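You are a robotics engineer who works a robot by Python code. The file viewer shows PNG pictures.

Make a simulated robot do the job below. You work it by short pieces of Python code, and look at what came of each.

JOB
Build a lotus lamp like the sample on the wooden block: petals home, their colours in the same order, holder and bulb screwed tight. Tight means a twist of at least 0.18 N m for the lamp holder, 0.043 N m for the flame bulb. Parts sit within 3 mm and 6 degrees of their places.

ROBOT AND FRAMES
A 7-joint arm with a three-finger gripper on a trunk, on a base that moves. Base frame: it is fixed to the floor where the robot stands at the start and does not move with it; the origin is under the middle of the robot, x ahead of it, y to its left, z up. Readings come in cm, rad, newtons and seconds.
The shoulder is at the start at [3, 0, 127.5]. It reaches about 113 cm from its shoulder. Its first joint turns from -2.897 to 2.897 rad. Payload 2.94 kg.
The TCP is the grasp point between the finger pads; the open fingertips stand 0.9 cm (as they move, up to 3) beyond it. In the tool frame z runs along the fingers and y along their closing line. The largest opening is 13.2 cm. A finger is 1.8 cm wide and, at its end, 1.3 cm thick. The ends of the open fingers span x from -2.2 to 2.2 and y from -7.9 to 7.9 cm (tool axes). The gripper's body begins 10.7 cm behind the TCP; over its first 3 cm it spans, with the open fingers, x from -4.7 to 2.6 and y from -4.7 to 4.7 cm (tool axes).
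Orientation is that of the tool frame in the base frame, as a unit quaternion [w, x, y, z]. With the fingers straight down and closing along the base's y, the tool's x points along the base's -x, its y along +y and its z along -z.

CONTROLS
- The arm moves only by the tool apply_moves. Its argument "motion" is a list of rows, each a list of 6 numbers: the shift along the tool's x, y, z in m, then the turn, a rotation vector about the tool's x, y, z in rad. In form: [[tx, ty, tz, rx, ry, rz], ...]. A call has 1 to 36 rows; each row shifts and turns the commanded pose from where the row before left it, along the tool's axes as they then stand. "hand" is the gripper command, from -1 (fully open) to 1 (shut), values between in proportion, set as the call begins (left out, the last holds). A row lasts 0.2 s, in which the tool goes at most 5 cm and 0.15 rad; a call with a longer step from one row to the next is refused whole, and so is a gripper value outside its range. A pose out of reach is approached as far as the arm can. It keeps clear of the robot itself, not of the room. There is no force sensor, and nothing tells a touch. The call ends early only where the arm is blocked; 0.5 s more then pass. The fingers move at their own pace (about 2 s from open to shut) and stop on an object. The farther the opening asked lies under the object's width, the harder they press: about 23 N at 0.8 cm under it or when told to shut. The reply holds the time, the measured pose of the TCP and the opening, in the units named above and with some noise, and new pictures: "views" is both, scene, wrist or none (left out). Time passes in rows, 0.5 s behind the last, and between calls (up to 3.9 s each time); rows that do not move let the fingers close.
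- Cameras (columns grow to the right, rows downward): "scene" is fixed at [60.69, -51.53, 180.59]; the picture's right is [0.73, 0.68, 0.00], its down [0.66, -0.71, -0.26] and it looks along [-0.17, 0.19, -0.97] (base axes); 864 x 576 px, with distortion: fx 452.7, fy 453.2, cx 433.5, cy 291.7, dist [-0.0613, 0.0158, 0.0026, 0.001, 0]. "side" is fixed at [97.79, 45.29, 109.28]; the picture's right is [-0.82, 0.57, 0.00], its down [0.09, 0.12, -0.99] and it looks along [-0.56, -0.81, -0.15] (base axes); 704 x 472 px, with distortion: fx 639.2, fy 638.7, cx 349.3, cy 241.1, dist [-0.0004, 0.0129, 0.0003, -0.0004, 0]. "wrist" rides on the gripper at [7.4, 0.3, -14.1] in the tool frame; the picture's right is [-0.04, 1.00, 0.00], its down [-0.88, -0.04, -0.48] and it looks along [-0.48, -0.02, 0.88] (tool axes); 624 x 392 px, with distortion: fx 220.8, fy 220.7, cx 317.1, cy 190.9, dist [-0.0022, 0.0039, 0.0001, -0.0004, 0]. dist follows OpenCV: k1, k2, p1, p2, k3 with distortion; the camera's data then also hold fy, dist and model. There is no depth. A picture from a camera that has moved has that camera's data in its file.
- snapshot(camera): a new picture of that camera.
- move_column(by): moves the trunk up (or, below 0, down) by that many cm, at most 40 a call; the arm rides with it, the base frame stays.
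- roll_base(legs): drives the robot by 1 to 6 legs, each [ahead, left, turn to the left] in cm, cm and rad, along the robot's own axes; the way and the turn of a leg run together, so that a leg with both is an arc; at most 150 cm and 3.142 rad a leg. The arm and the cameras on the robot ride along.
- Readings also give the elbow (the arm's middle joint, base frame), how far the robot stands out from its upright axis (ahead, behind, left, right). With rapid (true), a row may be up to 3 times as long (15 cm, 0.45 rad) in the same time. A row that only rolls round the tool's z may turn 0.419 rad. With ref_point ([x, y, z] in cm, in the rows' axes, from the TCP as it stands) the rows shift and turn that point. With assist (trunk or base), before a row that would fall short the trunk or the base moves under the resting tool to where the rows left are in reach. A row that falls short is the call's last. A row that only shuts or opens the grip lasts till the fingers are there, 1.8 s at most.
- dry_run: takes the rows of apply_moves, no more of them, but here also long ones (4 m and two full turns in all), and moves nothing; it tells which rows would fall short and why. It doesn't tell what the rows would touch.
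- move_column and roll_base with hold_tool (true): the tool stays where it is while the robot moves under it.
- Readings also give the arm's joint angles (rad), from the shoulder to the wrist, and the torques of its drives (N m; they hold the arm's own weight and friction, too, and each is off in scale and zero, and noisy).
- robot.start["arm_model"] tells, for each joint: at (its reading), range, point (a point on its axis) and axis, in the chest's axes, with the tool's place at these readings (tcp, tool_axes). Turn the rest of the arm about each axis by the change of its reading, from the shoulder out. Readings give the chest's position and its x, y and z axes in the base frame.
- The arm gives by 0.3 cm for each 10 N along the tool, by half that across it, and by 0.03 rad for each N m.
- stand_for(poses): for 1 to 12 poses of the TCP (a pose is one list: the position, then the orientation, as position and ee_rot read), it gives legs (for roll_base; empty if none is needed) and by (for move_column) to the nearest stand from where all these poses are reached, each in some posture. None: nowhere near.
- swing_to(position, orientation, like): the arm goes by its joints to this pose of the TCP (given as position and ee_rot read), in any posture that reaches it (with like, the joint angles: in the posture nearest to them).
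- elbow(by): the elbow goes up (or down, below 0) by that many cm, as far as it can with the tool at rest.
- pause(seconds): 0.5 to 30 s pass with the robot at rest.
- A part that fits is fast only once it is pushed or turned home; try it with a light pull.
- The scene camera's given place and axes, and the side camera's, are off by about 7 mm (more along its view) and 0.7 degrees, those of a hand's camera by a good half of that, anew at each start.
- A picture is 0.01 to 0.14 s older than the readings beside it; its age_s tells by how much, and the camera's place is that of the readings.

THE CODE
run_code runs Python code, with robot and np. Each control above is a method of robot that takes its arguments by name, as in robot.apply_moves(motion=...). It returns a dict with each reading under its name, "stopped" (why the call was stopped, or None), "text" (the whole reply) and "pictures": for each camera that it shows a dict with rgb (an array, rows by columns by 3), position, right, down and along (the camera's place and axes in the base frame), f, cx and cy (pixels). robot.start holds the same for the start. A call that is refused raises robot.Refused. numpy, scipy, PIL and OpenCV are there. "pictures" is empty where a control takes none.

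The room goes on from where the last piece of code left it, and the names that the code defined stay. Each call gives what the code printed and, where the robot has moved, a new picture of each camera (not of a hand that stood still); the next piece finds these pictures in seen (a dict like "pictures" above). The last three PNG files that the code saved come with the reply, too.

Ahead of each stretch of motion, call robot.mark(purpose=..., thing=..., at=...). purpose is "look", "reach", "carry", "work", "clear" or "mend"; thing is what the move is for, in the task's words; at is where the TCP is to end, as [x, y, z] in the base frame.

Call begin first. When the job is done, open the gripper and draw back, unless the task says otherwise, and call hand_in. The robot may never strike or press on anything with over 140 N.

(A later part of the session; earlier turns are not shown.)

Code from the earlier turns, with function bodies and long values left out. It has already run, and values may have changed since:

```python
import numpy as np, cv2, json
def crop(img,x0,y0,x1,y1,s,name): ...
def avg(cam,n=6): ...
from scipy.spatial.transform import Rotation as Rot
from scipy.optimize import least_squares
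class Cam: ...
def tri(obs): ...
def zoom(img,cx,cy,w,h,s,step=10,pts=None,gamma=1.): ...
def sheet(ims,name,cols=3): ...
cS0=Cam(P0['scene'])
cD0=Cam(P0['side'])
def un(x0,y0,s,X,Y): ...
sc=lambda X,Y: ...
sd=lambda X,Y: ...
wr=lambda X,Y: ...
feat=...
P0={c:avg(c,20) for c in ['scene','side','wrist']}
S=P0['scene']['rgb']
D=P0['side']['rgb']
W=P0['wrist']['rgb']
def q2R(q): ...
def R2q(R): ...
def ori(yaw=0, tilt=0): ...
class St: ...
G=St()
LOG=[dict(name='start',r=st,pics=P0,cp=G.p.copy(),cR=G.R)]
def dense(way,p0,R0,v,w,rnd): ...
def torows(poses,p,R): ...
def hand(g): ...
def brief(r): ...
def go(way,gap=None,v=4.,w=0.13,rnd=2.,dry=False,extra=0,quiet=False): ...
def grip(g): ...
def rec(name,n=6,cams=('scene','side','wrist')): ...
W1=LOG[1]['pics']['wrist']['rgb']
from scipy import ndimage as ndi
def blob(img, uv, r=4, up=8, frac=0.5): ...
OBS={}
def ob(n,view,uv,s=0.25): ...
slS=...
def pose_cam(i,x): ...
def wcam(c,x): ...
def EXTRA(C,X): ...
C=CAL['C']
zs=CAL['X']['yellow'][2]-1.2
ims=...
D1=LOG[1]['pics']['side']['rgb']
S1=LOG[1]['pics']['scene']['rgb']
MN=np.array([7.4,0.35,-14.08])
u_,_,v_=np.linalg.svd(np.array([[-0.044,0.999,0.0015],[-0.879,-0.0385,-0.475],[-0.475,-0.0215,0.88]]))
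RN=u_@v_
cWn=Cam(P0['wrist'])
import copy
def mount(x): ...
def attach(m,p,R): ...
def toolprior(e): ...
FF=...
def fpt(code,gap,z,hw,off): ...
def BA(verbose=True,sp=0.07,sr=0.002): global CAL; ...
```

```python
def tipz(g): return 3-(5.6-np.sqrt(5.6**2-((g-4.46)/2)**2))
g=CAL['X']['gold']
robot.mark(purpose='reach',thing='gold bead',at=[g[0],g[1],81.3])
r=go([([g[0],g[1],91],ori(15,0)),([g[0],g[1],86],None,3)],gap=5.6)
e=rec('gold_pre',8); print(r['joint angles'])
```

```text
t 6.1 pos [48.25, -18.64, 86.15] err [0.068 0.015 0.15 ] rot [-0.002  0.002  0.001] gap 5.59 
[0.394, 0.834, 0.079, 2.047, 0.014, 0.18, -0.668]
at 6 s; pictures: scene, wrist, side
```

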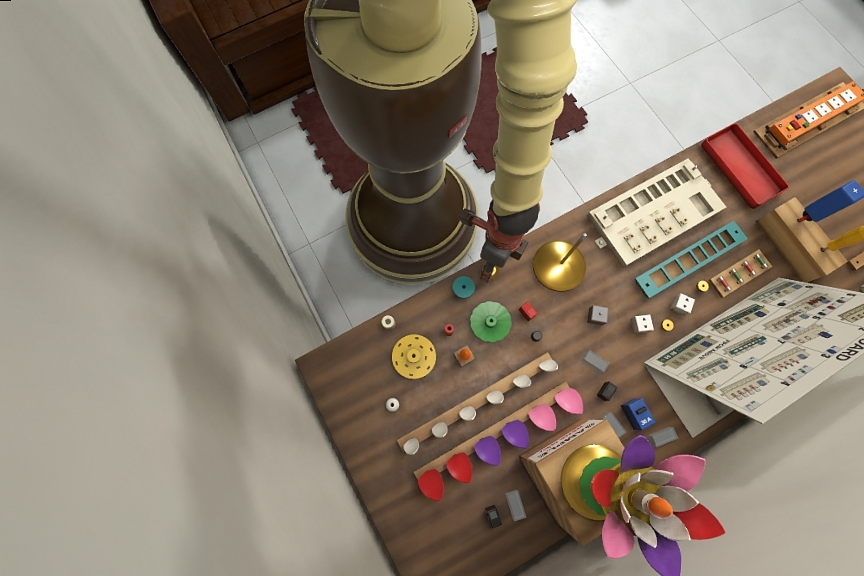

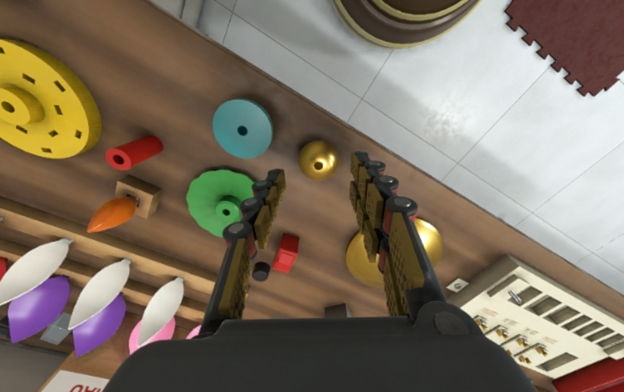

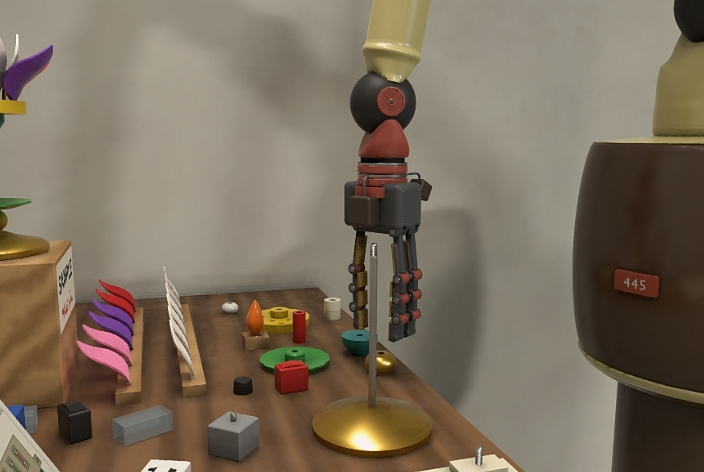

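```python
def addview(i,names,rad={},tol=3):
    e=LOG[i]; c=attach(CAL['C']['M'],*toolprior(e)); img=e['pics']['wrist']['rgb']; pts=[]
    for n in names:
        X=CAL['X'][n]; u=c.proj(X)
        if not(8<u[0]<616 and 8<u[1]<384): continue
        R_=rad.get(n,.45); r_=max(np.linalg.norm(c.proj(X+np.array([np.cos(a),np.sin(a),0])*R_)-u) for a in np.arange(0,3.2,.4))
        b=blob(img,u,r_*1.25+2); ok=np.linalg.norm(b-u)<tol
        print(n,u,b-u,ok); pts.append(b)
        if ok: ob(n,i,b,.25)
    return pts
pts=addview(2,['gold','teal','green','red']+['sl%d'%i for i in range(12) if i!=9],tol=4)
W2=LOG[2]['pics']['wrist']['rgb']
zoom(W2,180,140,360,260,3.8,step=20,pts=pts).save('a.png')
BA()
```

```text
gold [316.628 165.403] [ 1.195 -0.021] True
teal [239.244 129.497] [2.782 0.806] True
green [223.423 212.101] [ 2.422 -0.188] True
red [113.152 158.627] [5.075 0.601] False
sl0 [53.349 83.768] [5.937 2.074] False
sl1 [ 73.06  132.916] [4.927 1.11 ] False
sl2 [ 41.046 148.858] [5.277 1.06 ] False
sl6 [22.182 76.345] [6.246 2.051] False
sl7 [ 52.093 107.879] [5.705 1.56 ] False
sl8 [ 47.669 131.706] [5.317 1.363] False
cost 34.45498221876373 n 139
S [0.196 0.092 0.637 0.003 0.005 0.001] D [ 0.416  0.44  -1.218  0.009  0.001 -0.   ]
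W [ 0.48   0.051 -0.064  0.004  0.001 -0.008] +- [0.046 0.046 0.06  0.002 0.003 0.002] fing [-0.03   0.182 -0.035 -0.024]
0 start true-cmd [ 0.123  0.123 -0.094] [0.003 0.    0.001] true-prior [ 0.142  0.097 -0.046] [ 0.001 -0.002  0.   ]
1 look1 true-cmd [-0.19   0.177 -0.042] [-0.001  0.006  0.001] true-prior [-0.121 -0.032 -0.023] [0.    0.001 0.   ]
2 gold_pre true-cmd [-0.    -0.036  0.13 ] [ 0.002  0.002 -0.002] true-prior [-0.016 -0.061  0.081] [-0.001 -0.    -0.001]
gold [ 48.22  -18.575  80.313] [0.08 0.06 0.12] {'S': (-0.0, 0.1), 'D': (-0.3, -0.2), 1: (-0.1, -0.3), 2: (0.2, 0.1)}
teal [ 46.391 -25.914  80.522] [0.07 0.06 0.11] {'S': (0.0, -0.1), 'D': (-0.1, 0.1), 0: (-0.0, 0.1), 1: (0.2, -0.0), 2: (-0.1, -0.1)}
green [ 56.244 -27.355  79.601] [0.09 0.07 0.12] {'S': (0.0, 0.0), 'D': (0.1, 0.0), 0: (-0.0, -0.1), 1: (0.1, -0.0), 2: (-0.1, 0.0)}
red [ 50.699 -35.657  82.346] [0.08 0.07 0.11] {'S': (0.0, -0.1), 'D': (0.1, 0.2), 0: (-0.1, 0.1), 1: (-0.1, 0.1)}
yellow [ 48.851 -45.319  80.364] [0.08 0.08 0.11] {'S': (-0.0, -0.1), 'D': (-0.1, 0.1), 0: (-0.0, 0.0), 1: (-0.0, 0.0)}
white [ 52.73  -56.241  79.591] [0.1  0.1  0.14] {'S': (0.0, 0.0), 0: (0.0, 0.1), 1: (-0.0, -0.1)}
holder [ 39.339 -43.732  80.938] [0.08 0.08 0.11] {'S': (-0.1, -0.1), 'D': (-0.2, 0.1), 0: (0.1, 0.0), 1: (-0.1, 0.0)}
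corner [ 29.368 -64.466  77.716] [0.15 0.16 0.23] {'S': (0.1, -0.3), 'D': (0.2, 0.7), 0: (-0.6, 0.5)}
bulbtip [ 57.092 -37.459  84.792] [0.1  0.09 0.12] {'S': (0.1, 0.5), 'D': (0.3, 0.2), 0: (-0.3, 0.3), 1: (0.0, 0.2)}
rodtop [59.305 -5.693 97.647] [0.11 0.1  0.12] {'S': (-0.2, -0.2), 'D': (0.1, 0.2), 0: (-0.7, 0.1), 1: (0.1, 1.0)}
rodbase [59.302 -5.69  80.201] [0.11 0.1  0.14] {'S': (-0.2, 0.1), 'D': (-0.1, 0.0), 1: (0.1, 0.1)}
at 6 s; pictures: a.png
```

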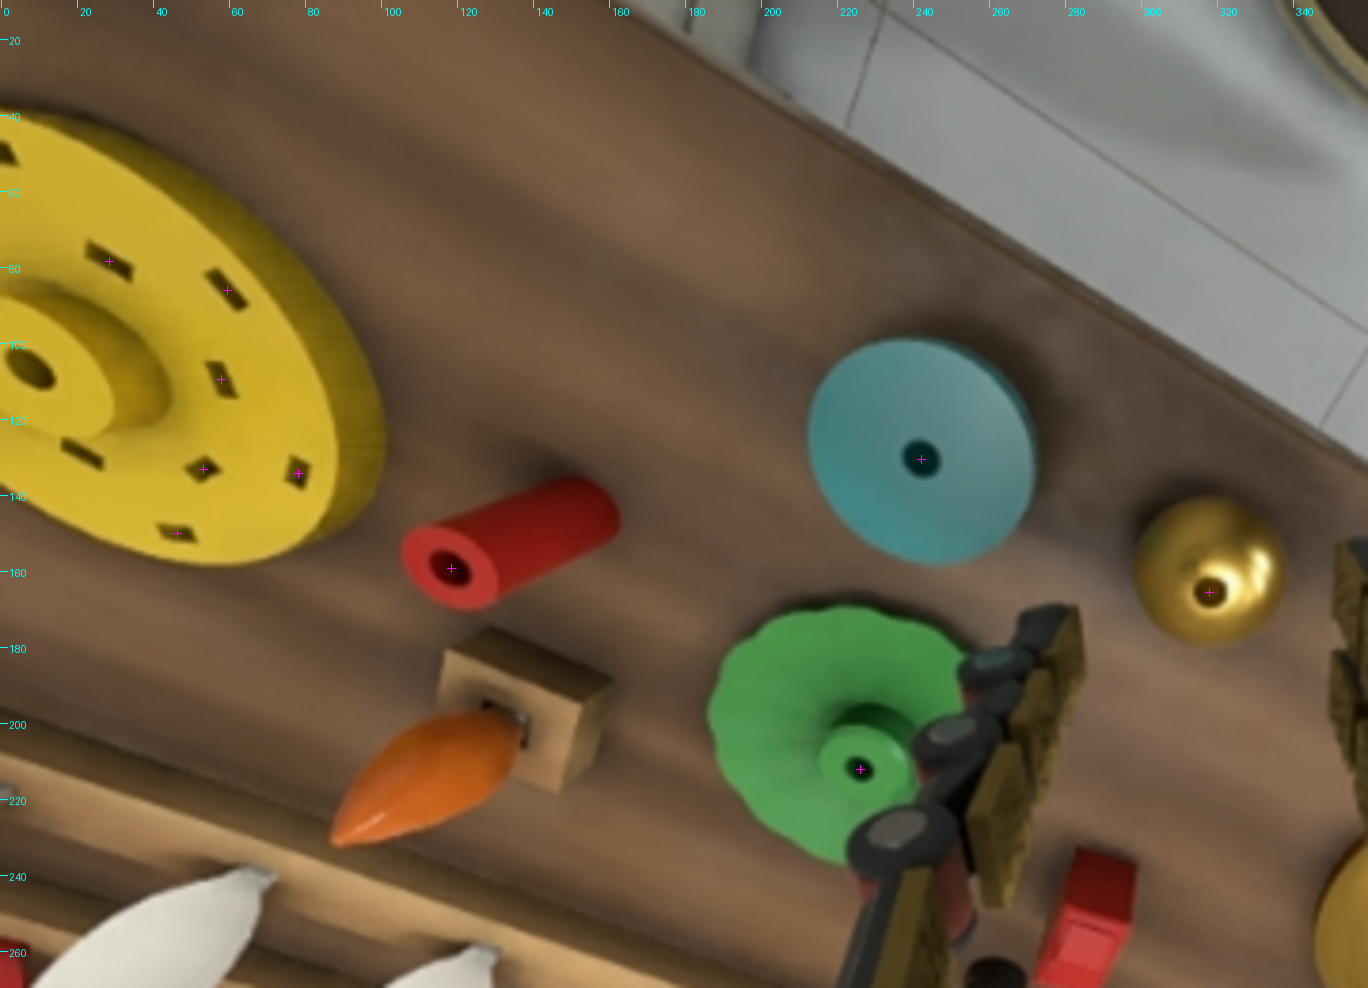

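```python
pts=addview(2,['red']+['sl%d'%i for i in range(12) if i!=9],tol=4)
BA()
def circ(c,r,n=60,R=None,a0=0,a1=2*np.pi):
    a=np.linspace(a0,a1,n,endpoint=False); P=np.c_[r*np.cos(a),r*np.sin(a),0*a]
    return np.array(c)+(P if R is None else R.apply(P))
def edges(img,U,N,L=2.5,sign=0):
    # strongest colour edge along normals; returns offsets and strengths
    t=np.arange(-L-1,L+1.01,.125); P=U[:,None,:]+t[None,:,None]*N[:,None,:]
    Tn=np.c_[-N[:,1],N[:,0]]
    V=0
    for k in(-.6,0,.6):
        Q=P+k*Tn[:,None,:]
        V=V+np.stack([ndi.map_coordinates(img[...,c].astype(float),[Q[...,1],Q[...,0]],order=3,mode='nearest') for c in range(3)],-1)/3
    dV=ndi.gaussian_filter1d(V,3,axis=1,order=1)*8
    g=np.linalg.norm(dV,axis=2) if sign==0 else sign*dV.sum(2)/1.73
    g[:,:8]=0;g[:,-8:]=0; k=g.argmax(1); s=g[np.arange(len(k)),k]
    s[(k<=8)|(k>=len(t)-9)]=0
    return t[k],s
def normals(U,U2):
    T=U2-U; T/=np.linalg.norm(T,axis=1,keepdims=True); return np.c_[T[:,1],-T[:,0]]
def fitcurves(model,x0,L=2.5,smin=8,iters=3,prior=None,verbose=True):
    # model(x)-> list of (img,U,N)
    x=np.array(x0,float)
    for it in range(iters):
        tg=[]
        for m in model(x):
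            img,U,N=m[:3]; d,s=edges(img,U,N,L if it==0 else min(L,1.5),m[3] if len(m)>3 else 0); tg.append((U+d[:,None]*N,N,s>smin))
        def f(y):
            o=[((m[1]-E)*N).sum(1)[k]/.2 for m,(E,N,k) in zip(model(y),tg)]
            if prior is not None: o.append((y-np.array(x0))/np.array(prior))
            return np.concatenate(o)
        s=least_squares(f,x,loss='cauchy',f_scale=1.5); x=s.x
    if verbose: print('fit',x,'n',len(s.fun),'med px',np.median(abs(s.fun))*.2)
    return x
def cm(cam,img,c,r,n=48,R=None,a0=0,a1=2*np.pi,sign=0):
    U=cam.proj(circ(c,r,n,R,a0,a1)); N=normals(U,cam.proj(circ(c,r,n,R,a0+1e-3,a1+1e-3)))
    N*=np.sign(((U-cam.proj(c))*N).sum(1))[:,None]
    return (img,U,N,sign)
def lathe(cam,img,c,prof,R=None,sides=(1,-1)):
    # silhouette of a surface of revolution; prof rows (z,r,dr/dz)
    R=R or Rot.identity(); e=R.inv().apply(cam.C-np.array(c)); az=np.arctan2(e[1],e[0]); d=np.hypot(e[0],e[1]); Us=[];Ns=[]
    prof=np.asarray(prof,float); z,r,s=prof.T
    cs=np.clip((r+s*(e[2]-z))/d,-1,1)
    for sg in sides:
        a=az+sg*np.arccos(cs); P=np.c_[r*np.cos(a),r*np.sin(a),z]; n=np.c_[np.cos(a),np.sin(a),-s]
        U=cam.proj(c+R.apply(P)); T=normals(U,cam.proj(c+R.apply(P+1e-3*np.cross(n,P-e)/np.linalg.norm(P-e,axis=1)[:,None])))
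        T*=np.sign(((cam.proj(c+R.apply(P+1e-3*n))-U)*T).sum(1))[:,None]
        Us.append(U);Ns.append(T)
    return (img,np.vstack(Us),np.vstack(Ns))
def cylp(z0,z1,r,n=12): return np.c_[np.linspace(z0,z1,n),np.full(n,r),np.zeros(n)]
C=CAL['C'];X=CAL['X']
for n,r0,vs in [('teal',2.5,[(2,W2),(1,W1),('S',S)]),('red',.85,[(2,W2),(1,W1)]),('holder',1.45,[(1,W1),('S',S)])]:
    print(n); fitcurves(lambda x:[cm(C[v],im,X[n],x[0]) for v,im in vs],[r0])
for n in['teal','red','gold','green']:
    print(n,'hole'); fitcurves(lambda x:[cm(C[2],W2,X[n],x[0],sign=1)],[.45],L=1.5)
print('holder hole');fitcurves(lambda x:[cm(C[1],W1,X['holder'],x[0],sign=1)],[.6],L=1.5)
print('rod');rb=X['rodbase']*[1,1,0]
fitcurves(lambda x:[lathe(C['D'],D,rb+[x[1],x[2],0],cylp(88,96,x[0],30)),lathe(C[1],W1,rb+[x[1],x[2],0],cylp(81,92,x[0],30))],[.36,0,0],L=1.5)
print('rod thread');fitcurves(lambda x:[lathe(C['D'],D,rb+[x[1],0,0],cylp(96.5,97.4,x[0],10))],[.33,0],L=1.5)
ZT=77.75
pts=[C['D'].proj(circ([*X[n][:2],z],r)) for n,z,r in [('red',ZT,.85),('holder',ZT,1.45),('yellow',ZT,4.9),('yellow',X['sl0'][2],4.9),('teal',X['teal'][2],2.5),('green',X['green'][2],1.3),('gold',79.03,1.9),('white',78.7,1.45),('rodbase',ZT,6.1)]]
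zoom(D,325,375,230,170,6,pts=pts).save('a.png')
print(X['sl0'])
```

```text
red [115.514 158.926] [2.716 0.301] True
sl0 [56.269 84.64 ] [3.015 1.206] True
sl1 [ 75.521 133.375] [2.463 0.646] True
sl2 [ 43.65  149.216] [2.68  0.699] True
sl6 [25.442 77.311] [2.982 1.081] True
sl7 [ 54.871 108.541] [2.929 0.901] True
sl8 [ 50.333 132.183] [2.656 0.887] True
cost 35.92682402228702 n 153
S [0.223 0.122 0.655 0.003 0.005 0.001] D [ 0.436  0.482 -1.221  0.009  0.001 -0.   ]
W [ 0.48   0.05  -0.068  0.004  0.001 -0.008] +- [0.044 0.044 0.06  0.002 0.002 0.002] fing [-0.029  0.184 -0.035 -0.024]
0 start true-cmd [ 0.13   0.116 -0.102] [0.003 0.    0.002] true-prior [ 0.149  0.09  -0.054] [ 0.001 -0.002  0.001]
1 look1 true-cmd [-0.182  0.178 -0.054] [-0.001  0.006  0.002] true-prior [-0.113 -0.03  -0.035] [-0.     0.001  0.   ]
2 gold_pre true-cmd [-0.007 -0.033  0.162] [ 0.002  0.002 -0.003] true-prior [-0.023 -0.058  0.113] [-0.     0.    -0.001]
gold [ 48.229 -18.569  80.292] [0.08 0.06 0.12] {'S': (0.0, 0.0), 'D': (-0.3, -0.2), 1: (-0.1, -0.2), 2: (0.1, 0.1)}
teal [ 46.392 -25.919  80.504] [0.07 0.06 0.11] {'S': (-0.0, -0.1), 'D': (-0.1, 0.1), 0: (-0.0, 0.1), 1: (0.1, -0.1), 2: (-0.1, 0.0)}
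green [ 56.254 -27.364  79.584] [0.09 0.07 0.12] {'S': (-0.0, 0.0), 'D': (0.0, -0.0), 0: (-0.1, -0.1), 1: (0.1, 0.0), 2: (-0.0, 0.0)}
red [ 50.718 -35.646  82.306] [0.08 0.07 0.1 ] {'S': (0.1, -0.1), 'D': (0.1, 0.3), 0: (-0.0, 0.0), 1: (0.0, 0.0), 2: (-0.1, 0.0)}
yellow [ 48.868 -45.324  80.341] [0.08 0.08 0.11] {'S': (-0.0, -0.1), 'D': (-0.1, 0.1), 0: (-0.0, 0.0), 1: (-0.0, 0.0)}
white [ 52.753 -56.25   79.565] [0.1  0.1  0.13] {'S': (0.0, 0.0), 0: (0.0, 0.1), 1: (-0.0, -0.1)}
holder [ 39.352 -43.739  80.916] [0.08 0.07 0.1 ] {'S': (-0.1, -0.1), 'D': (-0.3, 0.1), 0: (0.1, 0.0), 1: (-0.1, 0.0)}
corner [ 29.381 -64.486  77.689] [0.15 0.16 0.22] {'S': (0.1, -0.3), 'D': (0.1, 0.7), 0: (-0.6, 0.5)}
bulbtip [ 57.11  -37.458  84.772] [0.1  0.09 0.12] {'S': (0.1, 0.6), 'D': (0.3, 0.2), 0: (-0.3, 0.3), 1: (0.0, 0.2)}
rodtop [59.314 -5.684 97.634] [0.11 0.1  0.12] {'S': (-0.2, -0.1), 'D': (0.1, 0.2), 0: (-0.7, 0.1), 1: (0.1, 1.1)}
rodbase [59.31 -5.68 80.18] [0.11 0.1  0.14] {'S': (-0.2, 0.1), 'D': (-0.1, 0.0), 1: (0.1, 0.1)}
teal
fit [2.593] n 144 med px 0.12276443968528786
red
fit [1.007] n 96 med px 0.12363426129893106
holder
fit [1.411] n 95 med px 0.12649787852468936
teal hole
fit [0.428] n 48 med px 0.11666981929673599
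red hole
fit [0.432] n 48 med px 0.12465387134177541
gold hole
fit [0.419] n 48 med px 0.12153045675474619
green hole
fit [0.413] n 48 med px 0.13171950542749175
holder hole
fit [0.626] n 48 med px 0.004705025470094989
rod
fit [0.385 0.026 0.002] n 114 med px 0.12245748191344515
rod thread
fit [ 0.236 -0.09 ] n 20 med px 0.06248162531445503
[ 46.469 -41.888  79.167]
at 6 s; pictures: a.png
```

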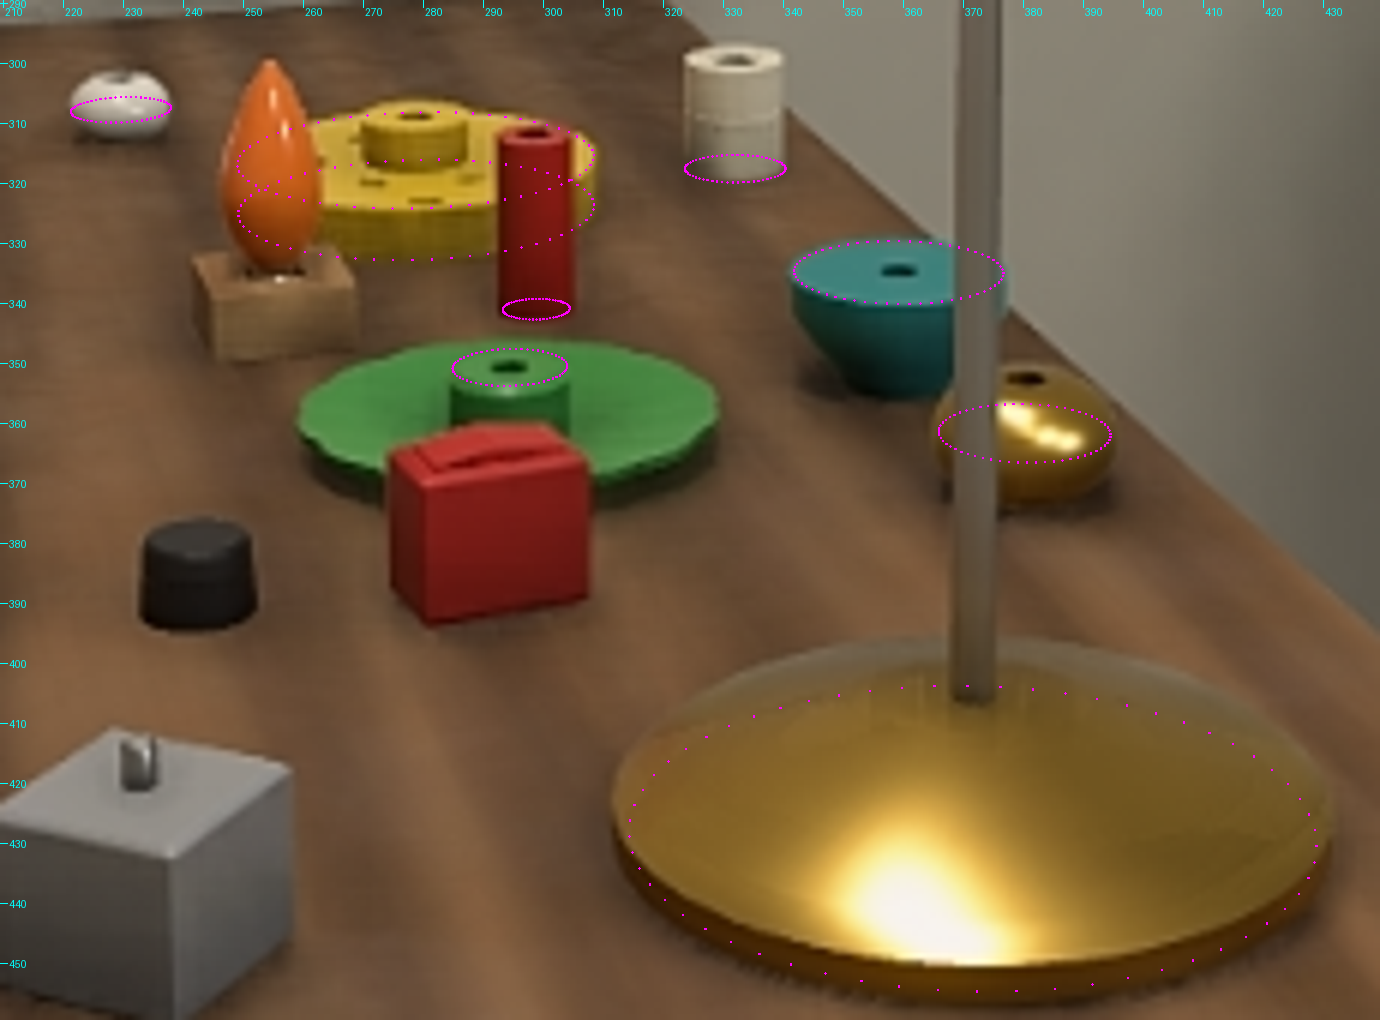

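```python
ZT=77.7
sheet([zoom(D,373,252,30,30,20,step=5),zoom(W1,482,196,30,30,20,step=5)],'a.png')
g=X['gold']
robot.mark(purpose='reach',thing='gold bead',at=[g[0],g[1],81.1])
go([([g[0],g[1],81.0],None,2.)])
grip(3.2)
e=rec('gold_grip',6)
sheet([zoom(e['pics']['wrist']['rgb'],317,185,120,100,6),zoom(e['pics']['side']['rgb'],380,350,120,100,6)],'b.png')
```

```text
t 7.5 pos [48.11, -18.49, 81.1] err [-0.119  0.079  0.1  ] rot [0.    0.    0.001] gap 5.59 
t 9.2 pos [48.13, -18.46, 81.14] err [-0.099  0.109  0.14 ] rot [-0.002  0.002  0.001] gap 4.04
at 9 s; pictures: scene, wrist, side, a.png, b.png
```

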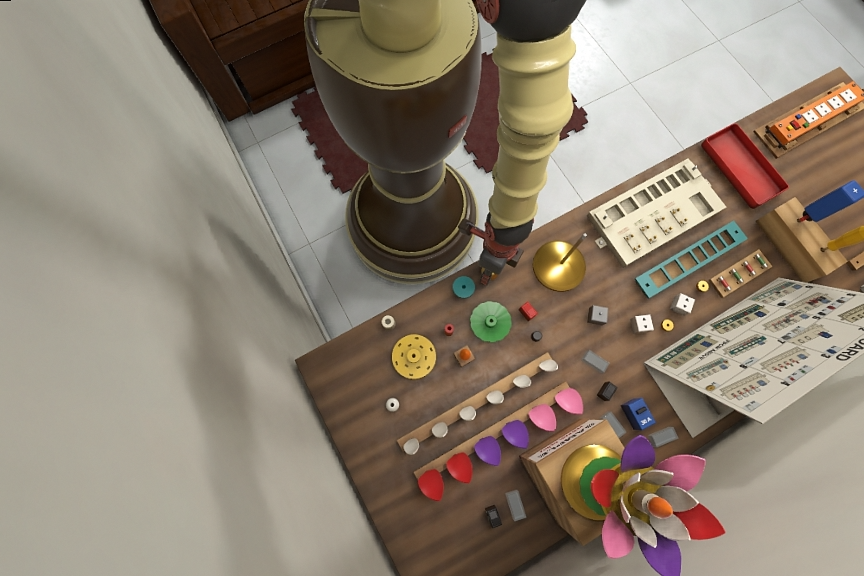

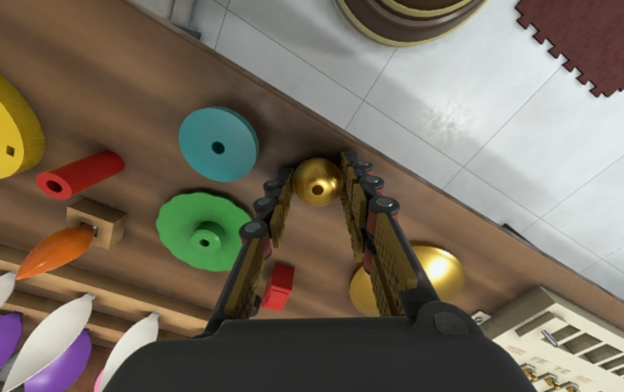

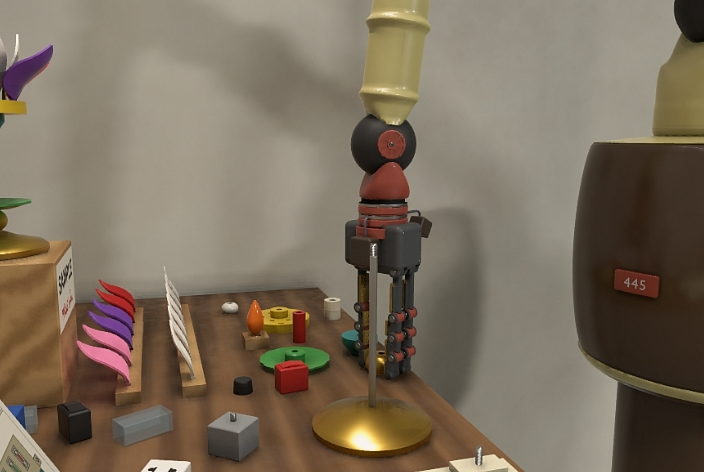

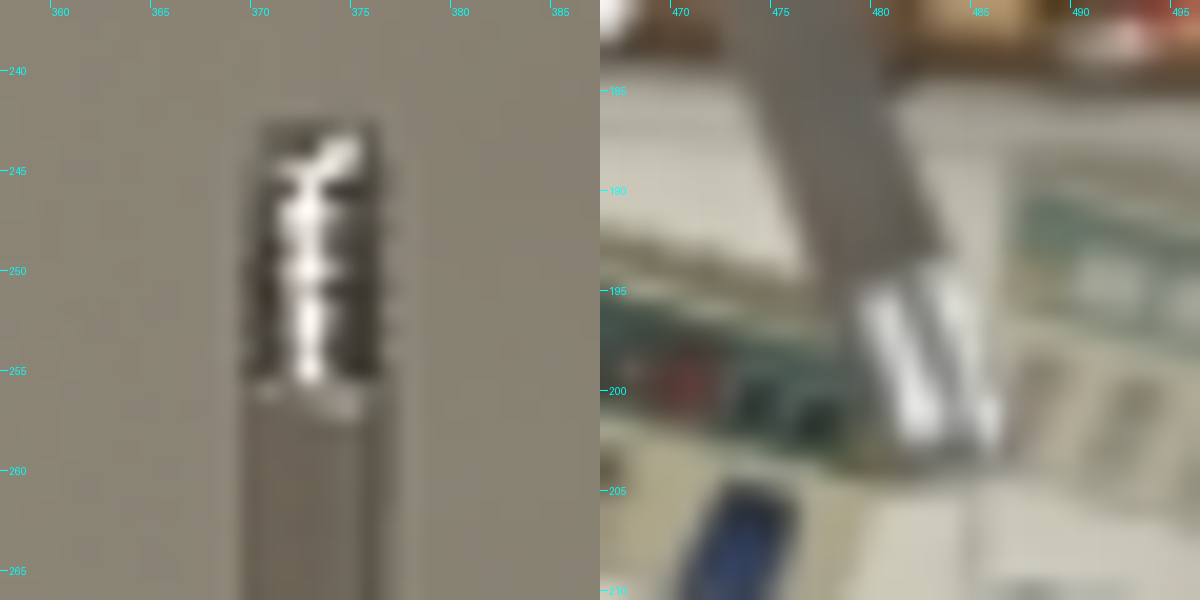

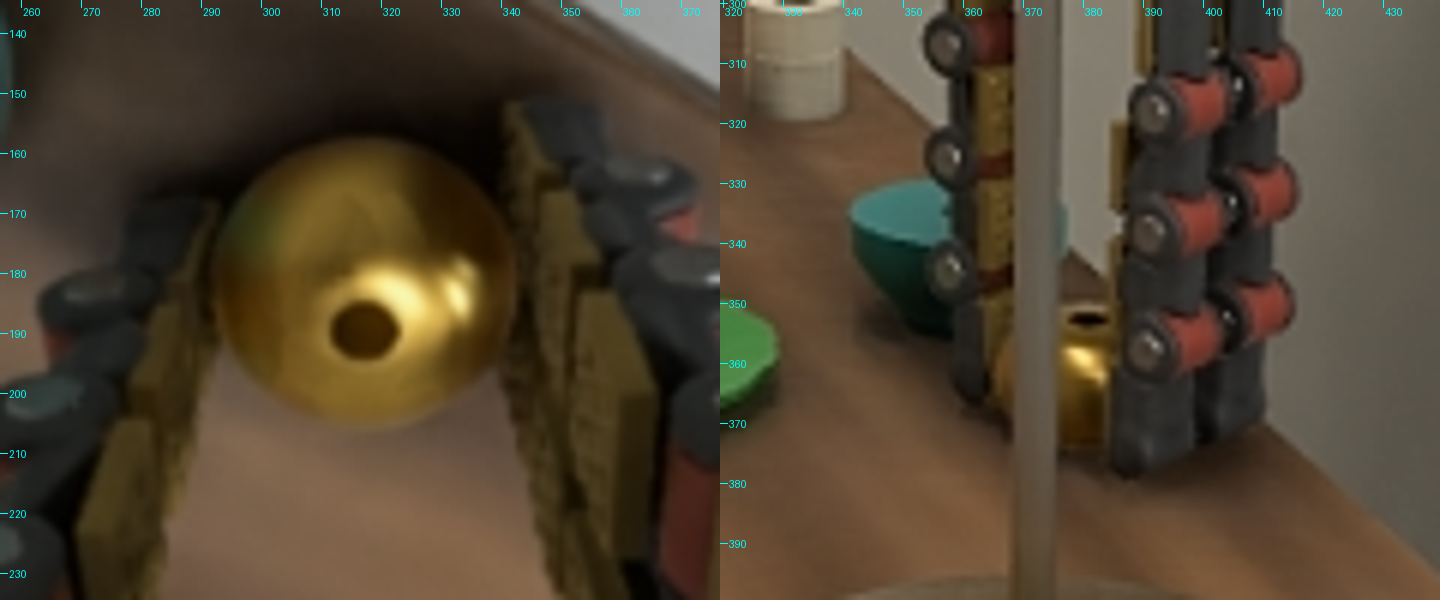

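```python
i=len(LOG)-1
addview(i,['teal','green','red','sl1'],tol=6); BA(False)
C=CAL['C'];X=CAL['X'];T=CAL['T'];M=C['M']
W3=LOG[i]['pics']['wrist']['rgb']
print(T[i][0]-LOG[i]['cp'],(T[i][1]*LOG[i]['cR'].inv()).as_rotvec())
h=C[i].onz(blob(W3,(317.3,189.5),9),X['gold'][2]); print(h,X['gold'])
ht=T[i][1].inv().apply(h-T[i][0]); print('hole in tool',ht)
def ellp(a,b,t0=-1.2,t1=1.2,n=20):
    t=np.linspace(t0,t1,n); return np.c_[b*np.sin(t),a*np.cos(t),-a/b*np.tan(t)]
def ellm(cam,img,c,a,b,n=60,R=None):
    # silhouette of an ellipsoid of revolution
    R=R or Rot.identity(); sc_=np.array([a,a,b]); e=R.inv().apply(cam.C-c)/sc_; d=np.linalg.norm(e); w=e/d
    u=np.cross(w,[0.1,0.2,1.]);u/=np.linalg.norm(u);v=np.cross(w,u); t=np.linspace(0,2*np.pi,n,endpoint=False)
    f=lambda t:cam.proj(c+R.apply((w/d+np.sqrt(1-1/d**2)*(np.outer(np.cos(t),u)+np.outer(np.sin(t),v)))*sc_))
    U=f(t);N=normals(U,f(t+1e-3)); N*=np.sign(((U-cam.proj(c))*N).sum(1))[:,None]; return (img,U,N)
x=fitcurves(lambda x:[ellm(C[v],im,np.array([*X['gold'][:2],x[2]]),x[0],x[1]) for v,im in[(1,W1),(2,W2),('D',D),('S',S)]],[2,1.35,79.0],smin=5)
gA,gB,gz=x
x=fitcurves(lambda x:[ellm(C[i],W3,np.array([x[0],x[1],gz]),gA,gB)],h[:2],smin=4)
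ROD=np.array([*X['rodtop'][:2],X['rodtop'][2]]); print(ROD)
Rp=ori(5); tgt=ROD+[0,0,2.6+1.2]-Rp.apply(ht)
robot.mark(purpose='carry',thing='gold bead',at=[ROD[0],ROD[1],88.5])
p=G.p.copy()
r=go([([p[0],p[1],95],None),([p[0]+3,p[1]+3.5,104.5],ori(10)),(tgt+[0,0,2.5],Rp),(tgt,None,1.5)])
e=rec('gold_hover',8)
sheet([zoom(e['pics']['wrist']['rgb'],317,150,160,160,4.3),zoom(e['pics']['side']['rgb'],375,230,86,86,8)],'b.png')
```

```text
teal [216.742 147.132] [1.005 0.264] True
green [203.477 242.068] [0.718 0.476] True
red [ 53.363 185.417] [0.693 0.575] True
sl1 [  9.463 149.942] [0.647 0.691] True
[-0.111  0.055  0.149] [ 0.003  0.003 -0.002]
[ 48.198 -18.47   80.301] [ 48.228 -18.54   80.301]
hole in tool [-0.089  0.019  0.848]
fit [ 2.063  1.262 78.98 ] n 203 med px 0.2523172308801103
fit [ 48.169 -18.457] n 59 med px 0.23300285496127976
[59.308 -5.651 97.653]
t 12.9 pos [59.19, -5.57, 102.39] err [-0.031  0.108  0.09 ] rot [ 0.002  0.004 -0.003] gap 4.04
at 13 s; pictures: scene, wrist, side, b.png
```

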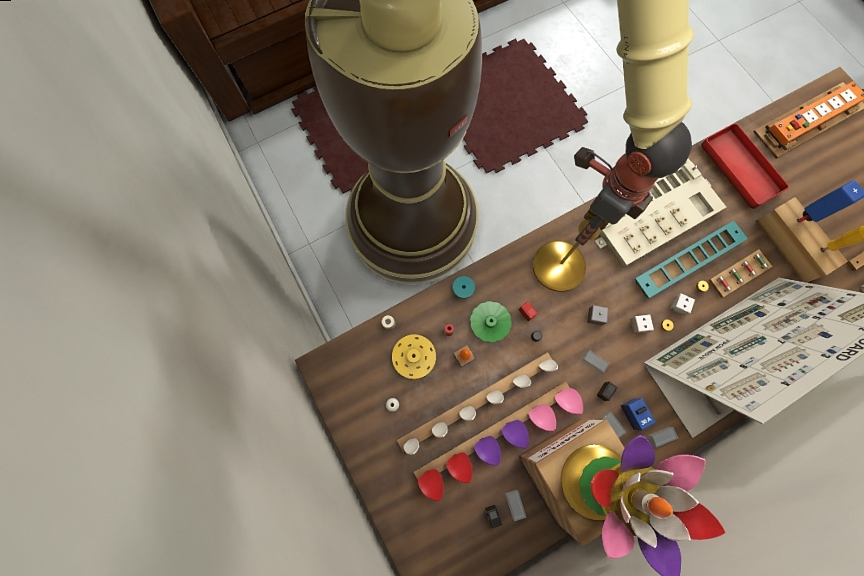

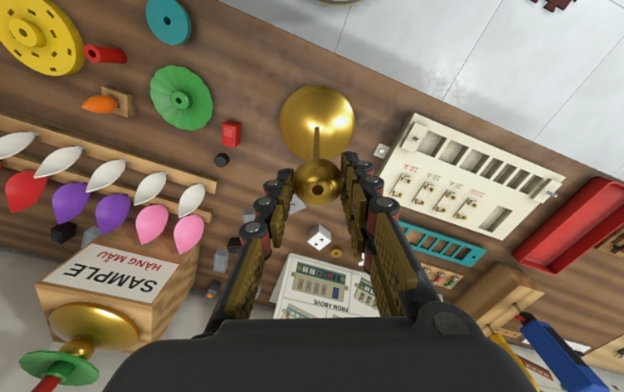

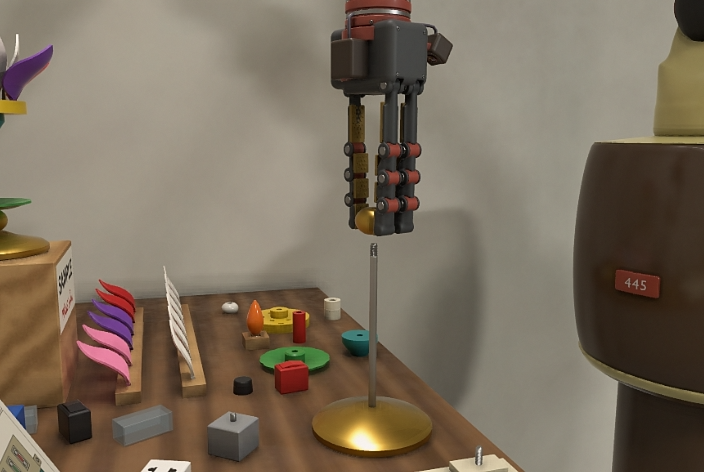

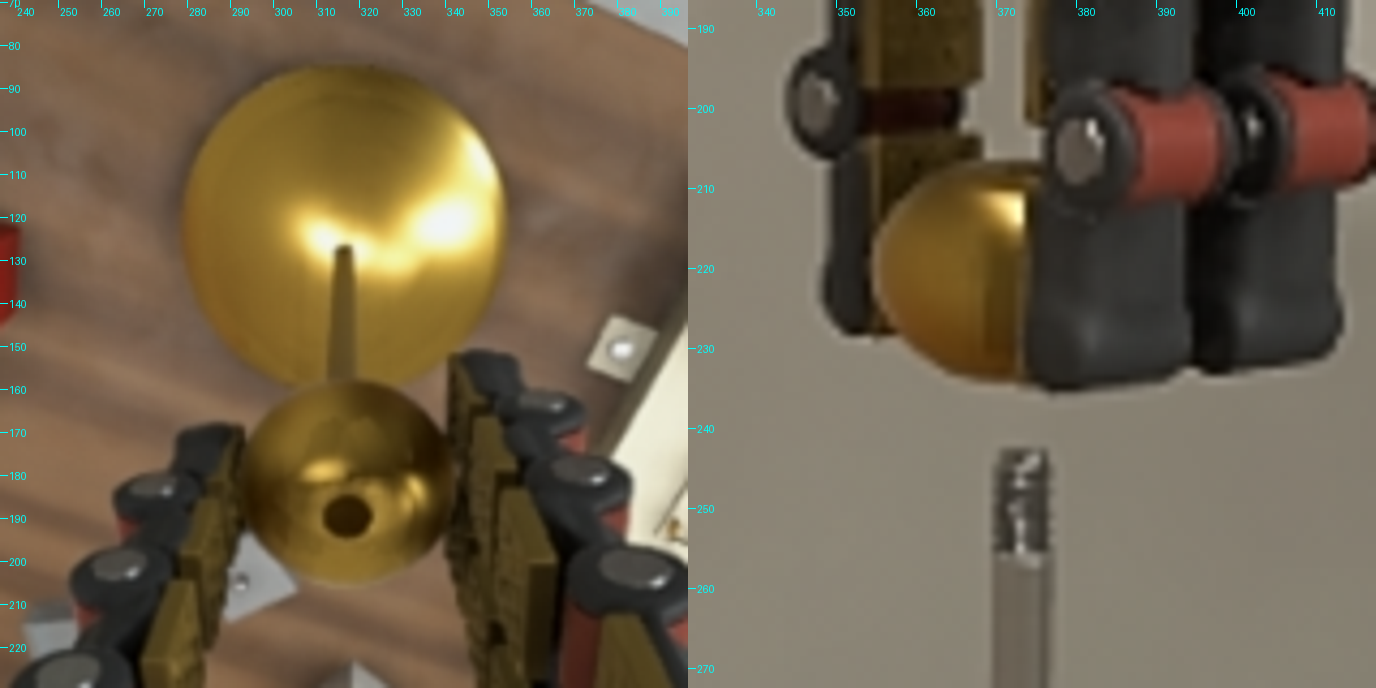

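```python
i=len(LOG)-1; W4=LOG[i]['pics']['wrist']['rgb']; D4=LOG[i]['pics']['side']['rgb']
addview(i,['teal','green','red','yellow']+['sl%d'%k for k in (0,1,2,5,6,7,8)],tol=4); BA(False)
C=CAL['C'];X=CAL['X'];T=CAL['T'];M=C['M']
print(T[i][0]-LOG[i]['cp'],(T[i][1]*LOG[i]['cR'].inv()).as_rotvec())
print('rod by S/D/1',X['rodtop'])
xr=fitcurves(lambda x:[lathe(C['D'],D,np.array([x[1],x[2],0]),cylp(88,96,x[0],30)),lathe(C[i],W4,np.array([x[1],x[2],0]),cylp(81,90,x[3],30))],[.39,59.3,-5.65,.39],L=1.5,smin=4)
xr1=fitcurves(lambda x:[lathe(C['D'],D,np.array([x[1],x[2],0]),cylp(88,96,x[0],30)),lathe(C[1],W1,np.array([x[1],x[2],0]),cylp(81,92,x[3],30))],[.39,59.3,-5.65,.39],L=1.5,smin=4)
xb=fitcurves(lambda x:[cm(C[i],W4,[x[0],x[1],78.3],x[2],80,a0=.9,a1=5.5)],[59.3,-5.65,6.25],smin=5)
xb=fitcurves(lambda x:[cm(C['S'],S,[x[0],x[1],78.3],x[2],80)],[59.3,-5.65,6.25],smin=5)
u=blob(W4,(317.3,189.5),9); print(u,blob(W3,(317.3,189.5),9))
hw=T[i][0]+T[i][1].apply(ht); print('hole world',hw)
cw=hw-[0,0,1.31]
m=ellm(C['D'],D4,cw,gA,gB,90); 
def sel(m,k): return (m[0],m[1][k],m[2][k])
k=m[1][:,0]<372
rt=C['D'].R[0]
x=fitcurves(lambda x:[sel(ellm(C['D'],D4,cw+rt*x[0]+[0,0,x[1]],gA,gB,90),k)],[0,0],smin=4)
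x=fitcurves(lambda x:[sel(ellm(C['D'],D4,cw+rt*x[0]+[0,0,x[1]],2.04,x[2],90),k)],[0,0,1.3],smin=4)
x=fitcurves(lambda x:[ellm(C[i],W4,cw+[x[0],x[1],0],x[2],x[3],90)],[0,0,2.04,1.3],smin=4)
sheet([zoom(W4,317,165,100,100,7,pts=[lathe(C[i],W4,np.array([xr[1],xr[2],0]),cylp(80.2,97.6,.39,30))[1],ellm(C[i],W4,cw,gA,gB,90)[1]]),zoom(D4,375,230,70,70,10,pts=[m[1],lathe(C['D'],D,np.array([xr[1],xr[2],0]),cylp(95,102,.39,30))[1]])],'a.png')
```

```text
teal [167.513  20.068] [-0.769  0.359] True
green [178.796  99.792] [-0.596  0.448] True
red [92.718 52.768] [-0.952  0.517] True
yellow [23.851 31.803] [-1.232  0.439] True
sl0 [51.04  13.397] [-1.123  0.341] True
sl1 [69.842 50.972] [-0.852  0.607] True
sl2 [53.533 68.381] [-0.895  0.611] True
sl6 [32.422 11.42 ] [-1.119  0.428] True
sl7 [53.886 32.898] [-1.088  0.43 ] True
sl8 [54.809 53.146] [-1.027  0.606] True
[-0.02   0.174  0.033] [0.001 0.002 0.002]
rod by S/D/1 [59.326 -5.651 97.665]
fit [ 0.389 59.374 -5.613  0.373] n 120 med px 0.12370524902842191
fit [ 0.389 59.358 -5.635  0.382] n 117 med px 0.1262837643721239
fit [59.354 -5.64   6.401] n 71 med px 0.12653887467417935
fit [59.323 -5.569  6.373] n 77 med px 0.13317024706459735
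[317.312 189.605] [316.995 189.779]
hole world [ 59.286  -5.476 101.485]
fit [-0.058  0.088] n 30 med px 0.2734644251831534
fit [-0.086 -0.065  1.496] n 40 med px 0.09814027626875316
fit [0.056 0.02  2.112 0.54 ] n 79 med px 0.22189667551235087
at 13 s; pictures: a.png
```

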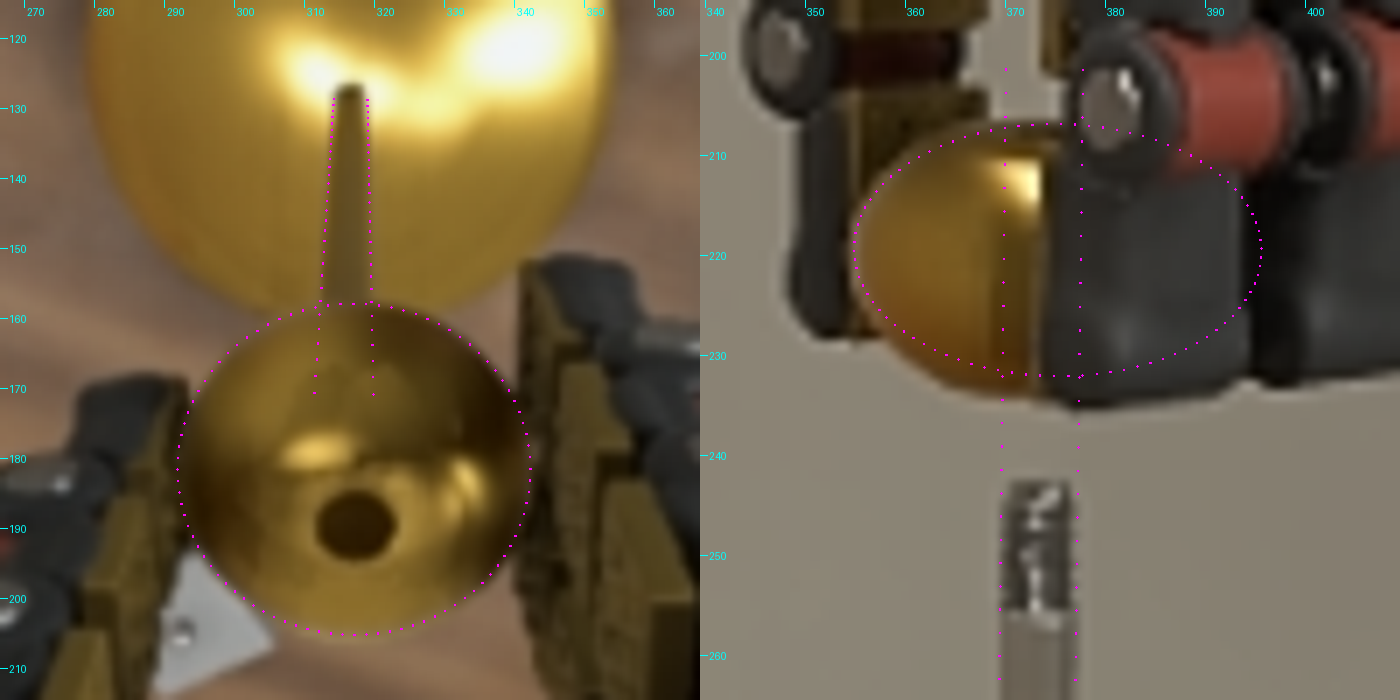

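```python
RODXY=np.array([59.37,-5.62]); RODZ=97.68
def gray(img):
    g=img.astype(np.float32).mean(2); return cv2.GaussianBlur(g,(0,0),.6)
def samp(g,U): return ndi.map_coordinates(g,[U[...,1],U[...,0]],order=1,mode='nearest')
def nrm(a): a=a-a.mean(); return a/(np.linalg.norm(a)+1e-9)
def handmask():
    m=np.zeros((392,624),np.uint8)
    cv2.fillPoly(m,[np.array([(90,392),(120,335),(190,320),(215,220),(250,160),(335,140),(395,150),(430,200),(455,290),(510,335),(550,392)])],1); return m
PW=7; gx,gy=np.meshgrid(np.arange(-PW,PW+1.),np.arange(-PW,PW+1.)); PG=np.stack([gx,gy],-1).reshape(-1,2); PWt=np.exp(-(PG**2).sum(1)/(2*4.5**2))
def match(tpl,g,U,rng=0):
    # shift of warped patch U in g that fits tpl
    def wn(a): a=a-(a*PWt).sum()/PWt.sum(); a=a*np.sqrt(PWt); return a/(np.linalg.norm(a)+1e-9)
    t=wn(tpl); d=np.zeros(2)
    if rng:
        cand=[(a,b) for a in np.arange(-rng,rng+.1,1) for b in np.arange(-rng,rng+.1,1)]
        d=np.array(max(cand,key=lambda c:wn(samp(g,U+c))@t),float)
    for it in range(8):
        r=wn(samp(g,U+d))-t
        J=np.stack([(wn(samp(g,U+d+e))-wn(samp(g,U+d-e)))/.6 for e in np.eye(2)*.3],1)
        s=-np.linalg.solve(J.T@J+1e-6*np.eye(2),J.T@r); d+=np.clip(s,-.7,.7)
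        if abs(s).max()<.01: break
    return d,wn(samp(g,U+d))@t
C=CAL['C']; g4=gray(W4); gS=gray(S)
VI={1:gray(W1),2:gray(W2),3:gray(W3),'S':gS}
HM=handmask()
mask=(1-HM).astype(np.uint8); mask[:10]=0;mask[-10:]=0;mask[:,:10]=0;mask[:,-10:]=0
cs=cv2.goodFeaturesToTrack(g4,300,.01,9,mask=mask,blockSize=5).reshape(-1,2)
LM={}
for k,u in enumerate(cs):
    u=u.astype(float); tpl=samp(g4,u+PG); best=[]
    for z in np.arange(77.6,84,.2):
        P=C[4].onz(u+PG,z); best.append((nrm(samp(gS,C['S'].proj(P)))@nrm(tpl),z))
    s,z=max(best)
    if s<.85: continue
    P=C[4].onz(u+PG,z); Pc=C[4].onz(u,z)
    if np.linalg.norm(Pc[:2]-RODXY)<8: continue
    o={4:(u,.25)}
    for v,gv in VI.items():
        U=C[v].proj(P); uc=C[v].proj(Pc)
        if U.min()<1 or U[:,0].max()>gv.shape[1]-2 or U[:,1].max()>gv.shape[0]-2: continue
        if v!='S' and HM[int(uc[1]),int(uc[0])]: continue
        d,s=match(tpl,gv,U)
        if s>.93 and np.linalg.norm(d)<2: o[v]=(uc+d,.35)
    if 'S' in o:
        Xp,res=tri([(C[v],a[0]) for v,a in o.items()])
        if np.abs(res).max()<.7: LM['_%d'%k]=dict(ref=4,u=u,tpl=tpl,X=Xp,o=o)
print(len(LM),[len(l['o']) for l in LM.values()])
zoom(W4,312,196,624,392,2,step=50,pts=[l['u'] for l in LM.values()]).save('a.png')
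```

```text
73 [3, 3, 4, 2, 3, 5, 3, 3, 4, 3, 4, 3, 3, 5, 2, 2, 5, 2, 2, 2, 4, 3, 2, 2, 2, 3, 5, 2, 2, 4, 4, 2, 4, 3, 2, 2, 5, 2, 3, 2, 4, 2, 4, 4, 2, 3, 2, 3, 2, 5, 2, 5, 2, 2, 5, 5, 2, 2, 2, 5, 2, 4, 5, 2, 2, 2, 2, 2, 2, 3, 2, 2, 2]
at 13 s; pictures: a.png
```

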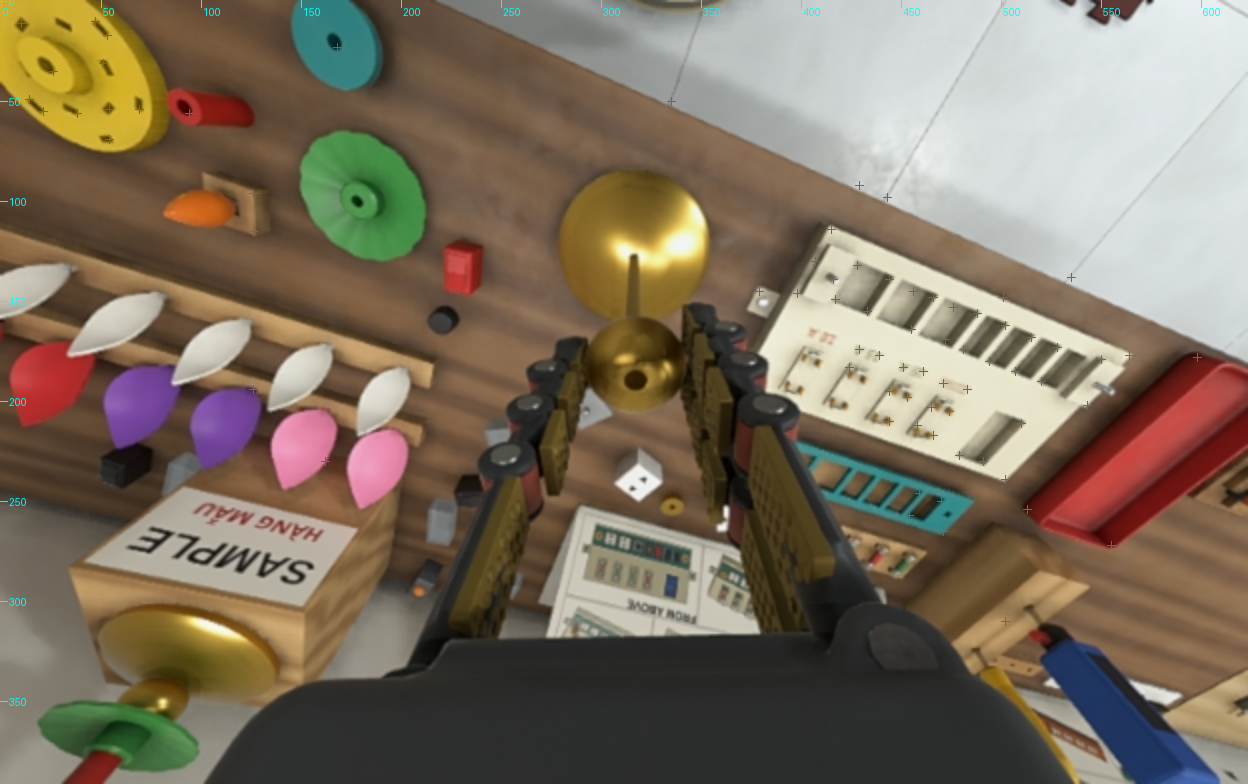

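```python
for k in [k for k,l in LM.items() if l['u'][1]<(l['u'][0]-215)*.43+12 and l['u'][0]>215]: del LM[k]
for k,l in LM.items(): l['sz']=.1 if len(l['o'])>2 else .25
# table things on the left, height only roughly known
for k,(u,z) in enumerate([((232,124),80),((232,143),80.3),((221,160),79.3),((216,181),79),((215,193),79),((210,216),79),((132,100),79.4),((132,115),79.4),((103,88),79.4),((318,240),80.5),((335,252),78.3)]):
    u=np.array(u,float); LM['_m%d'%k]=dict(ref=4,u=u,tpl=samp(g4,u+PG),X=C[4].onz(u,z),o={4:(u,.25)},sz=.8)
REFC={4:C[4]}
def loc(e,extra=None,verbose=True,store=True,rng=2):
    img=e['pics']['wrist']['rgb']; g=gray(img); p0,R0=toolprior(e); M=CAL['C']['M']; x=np.zeros(6)
    cam=lambda x:attach(M,p0+x[:3],Rot.from_rotvec(x[3:])*R0)
    for it in range(2):
        c=cam(x); ms=[]
        for k,l in LM.items():
            rc=REFC[l['ref']]; uc=c.proj(l['X'])
            if (l['X']-c.C)@c.R[2]<3 or not(9<uc[0]<615 and 9<uc[1]<383): continue
            U=c.proj(rc.onz(l['u']+PG,l['X'][2])); U+=uc-U[len(U)//2]
            d,s=match(l['tpl'],g,U,rng if it==0 else 0)
            if s>.93 and np.linalg.norm(d)<(4 if it==0 else 2):
                par=np.linalg.norm(c.proj(rc.onz(l['u'],l['X'][2]+l['sz']))-c.proj(rc.onz(l['u'],l['X'][2])))
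                ms.append((k,l['X'],uc+d,np.hypot(.15+(1-s)*5,par)))
        if len(ms)<3: print('few landmarks',len(ms)); break
        Xs=np.array([m[1] for m in ms]);Us=np.array([m[2] for m in ms]);Ss=np.array([m[3] for m in ms])[:,None]
        s=least_squares(lambda x:np.r_[x[:3]/.1,x[3:]/.003,((cam(x).proj(Xs)-Us)/Ss).ravel()],x,loss='cauchy',f_scale=1.5,x_scale=[.1]*3+[.003]*3); x=s.x
    e['T']=(p0+x[:3],Rot.from_rotvec(x[3:])*R0); e['cam']=cam(x); e['ms']=ms
    if verbose and len(ms)>=3: print('loc n',len(ms),'med',np.median(np.linalg.norm(cam(x).proj(Xs)-Us,axis=1)).round(2),'true',e['T'][0],'true-cmd',e['T'][0]-e['cp'],(e['T'][1]*e['cR'].inv()).as_rotvec(),'dprior',x[:3])
    return e['T']
T4=loc(LOG[4]); print(T[4][0])
go([(G.p+[.02,-.15,-.75],None,.5)],rnd=1)
e=rec('gold_hover2',8); T5=loc(e)
def gold_off(e):
    p,R=e['T']; hw=p+R.apply(ht); Di=e['pics']['side']['rgb']; cw=hw-[0,0,1.37]; k=ellm(C['D'],Di,cw,2.04,1.5,90)[1][:,0]<371
    x=fitcurves(lambda x:[sel(ellm(C['D'],Di,cw+rt*x[0]+[0,0,x[1]],2.04,1.496,90),k)],[0,0],smin=4,verbose=False)
    print('hole-rod',hw[:2]-RODXY,'z',hw[2],'side lateral',(cw+rt*x[0])[:2]@rt[:2]-RODXY@rt[:2],'dz',x[1],'hole px',blob(e['pics']['wrist']['rgb'],(317.3,189.5),9))
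gold_off(LOG[4]);gold_off(e)
```

```text
loc n 80 med 0.09 true [ 59.197  -5.497 102.322] true-cmd [-0.024  0.181  0.022] [0.    0.002 0.001] dprior [-0.025  0.027 -0.041]
[ 59.201  -5.504 102.333]
t 13.9 pos [58.98, -5.65, 101.7] err [-0.261  0.178  0.15 ] rot [ 0.002  0.004 -0.003] gap 4.04 
loc n 79 med 0.14 true [ 59.157  -5.655 101.624] true-cmd [-0.084  0.173  0.073] [0.    0.002 0.001] dprior [ 0.04  -0.065 -0.01 ]
hole-rod [-0.087  0.151] z 101.47428242964321 side lateral 0.06449017008193181 dz 0.006683539208136261 hole px [317.312 189.605]
hole-rod [-0.127 -0.008] z 100.77592918903188 side lateral -0.008440486764499155 dz 0.022312500119424525 hole px [317.3   189.593]
at 14 s; pictures: scene, wrist, side
```

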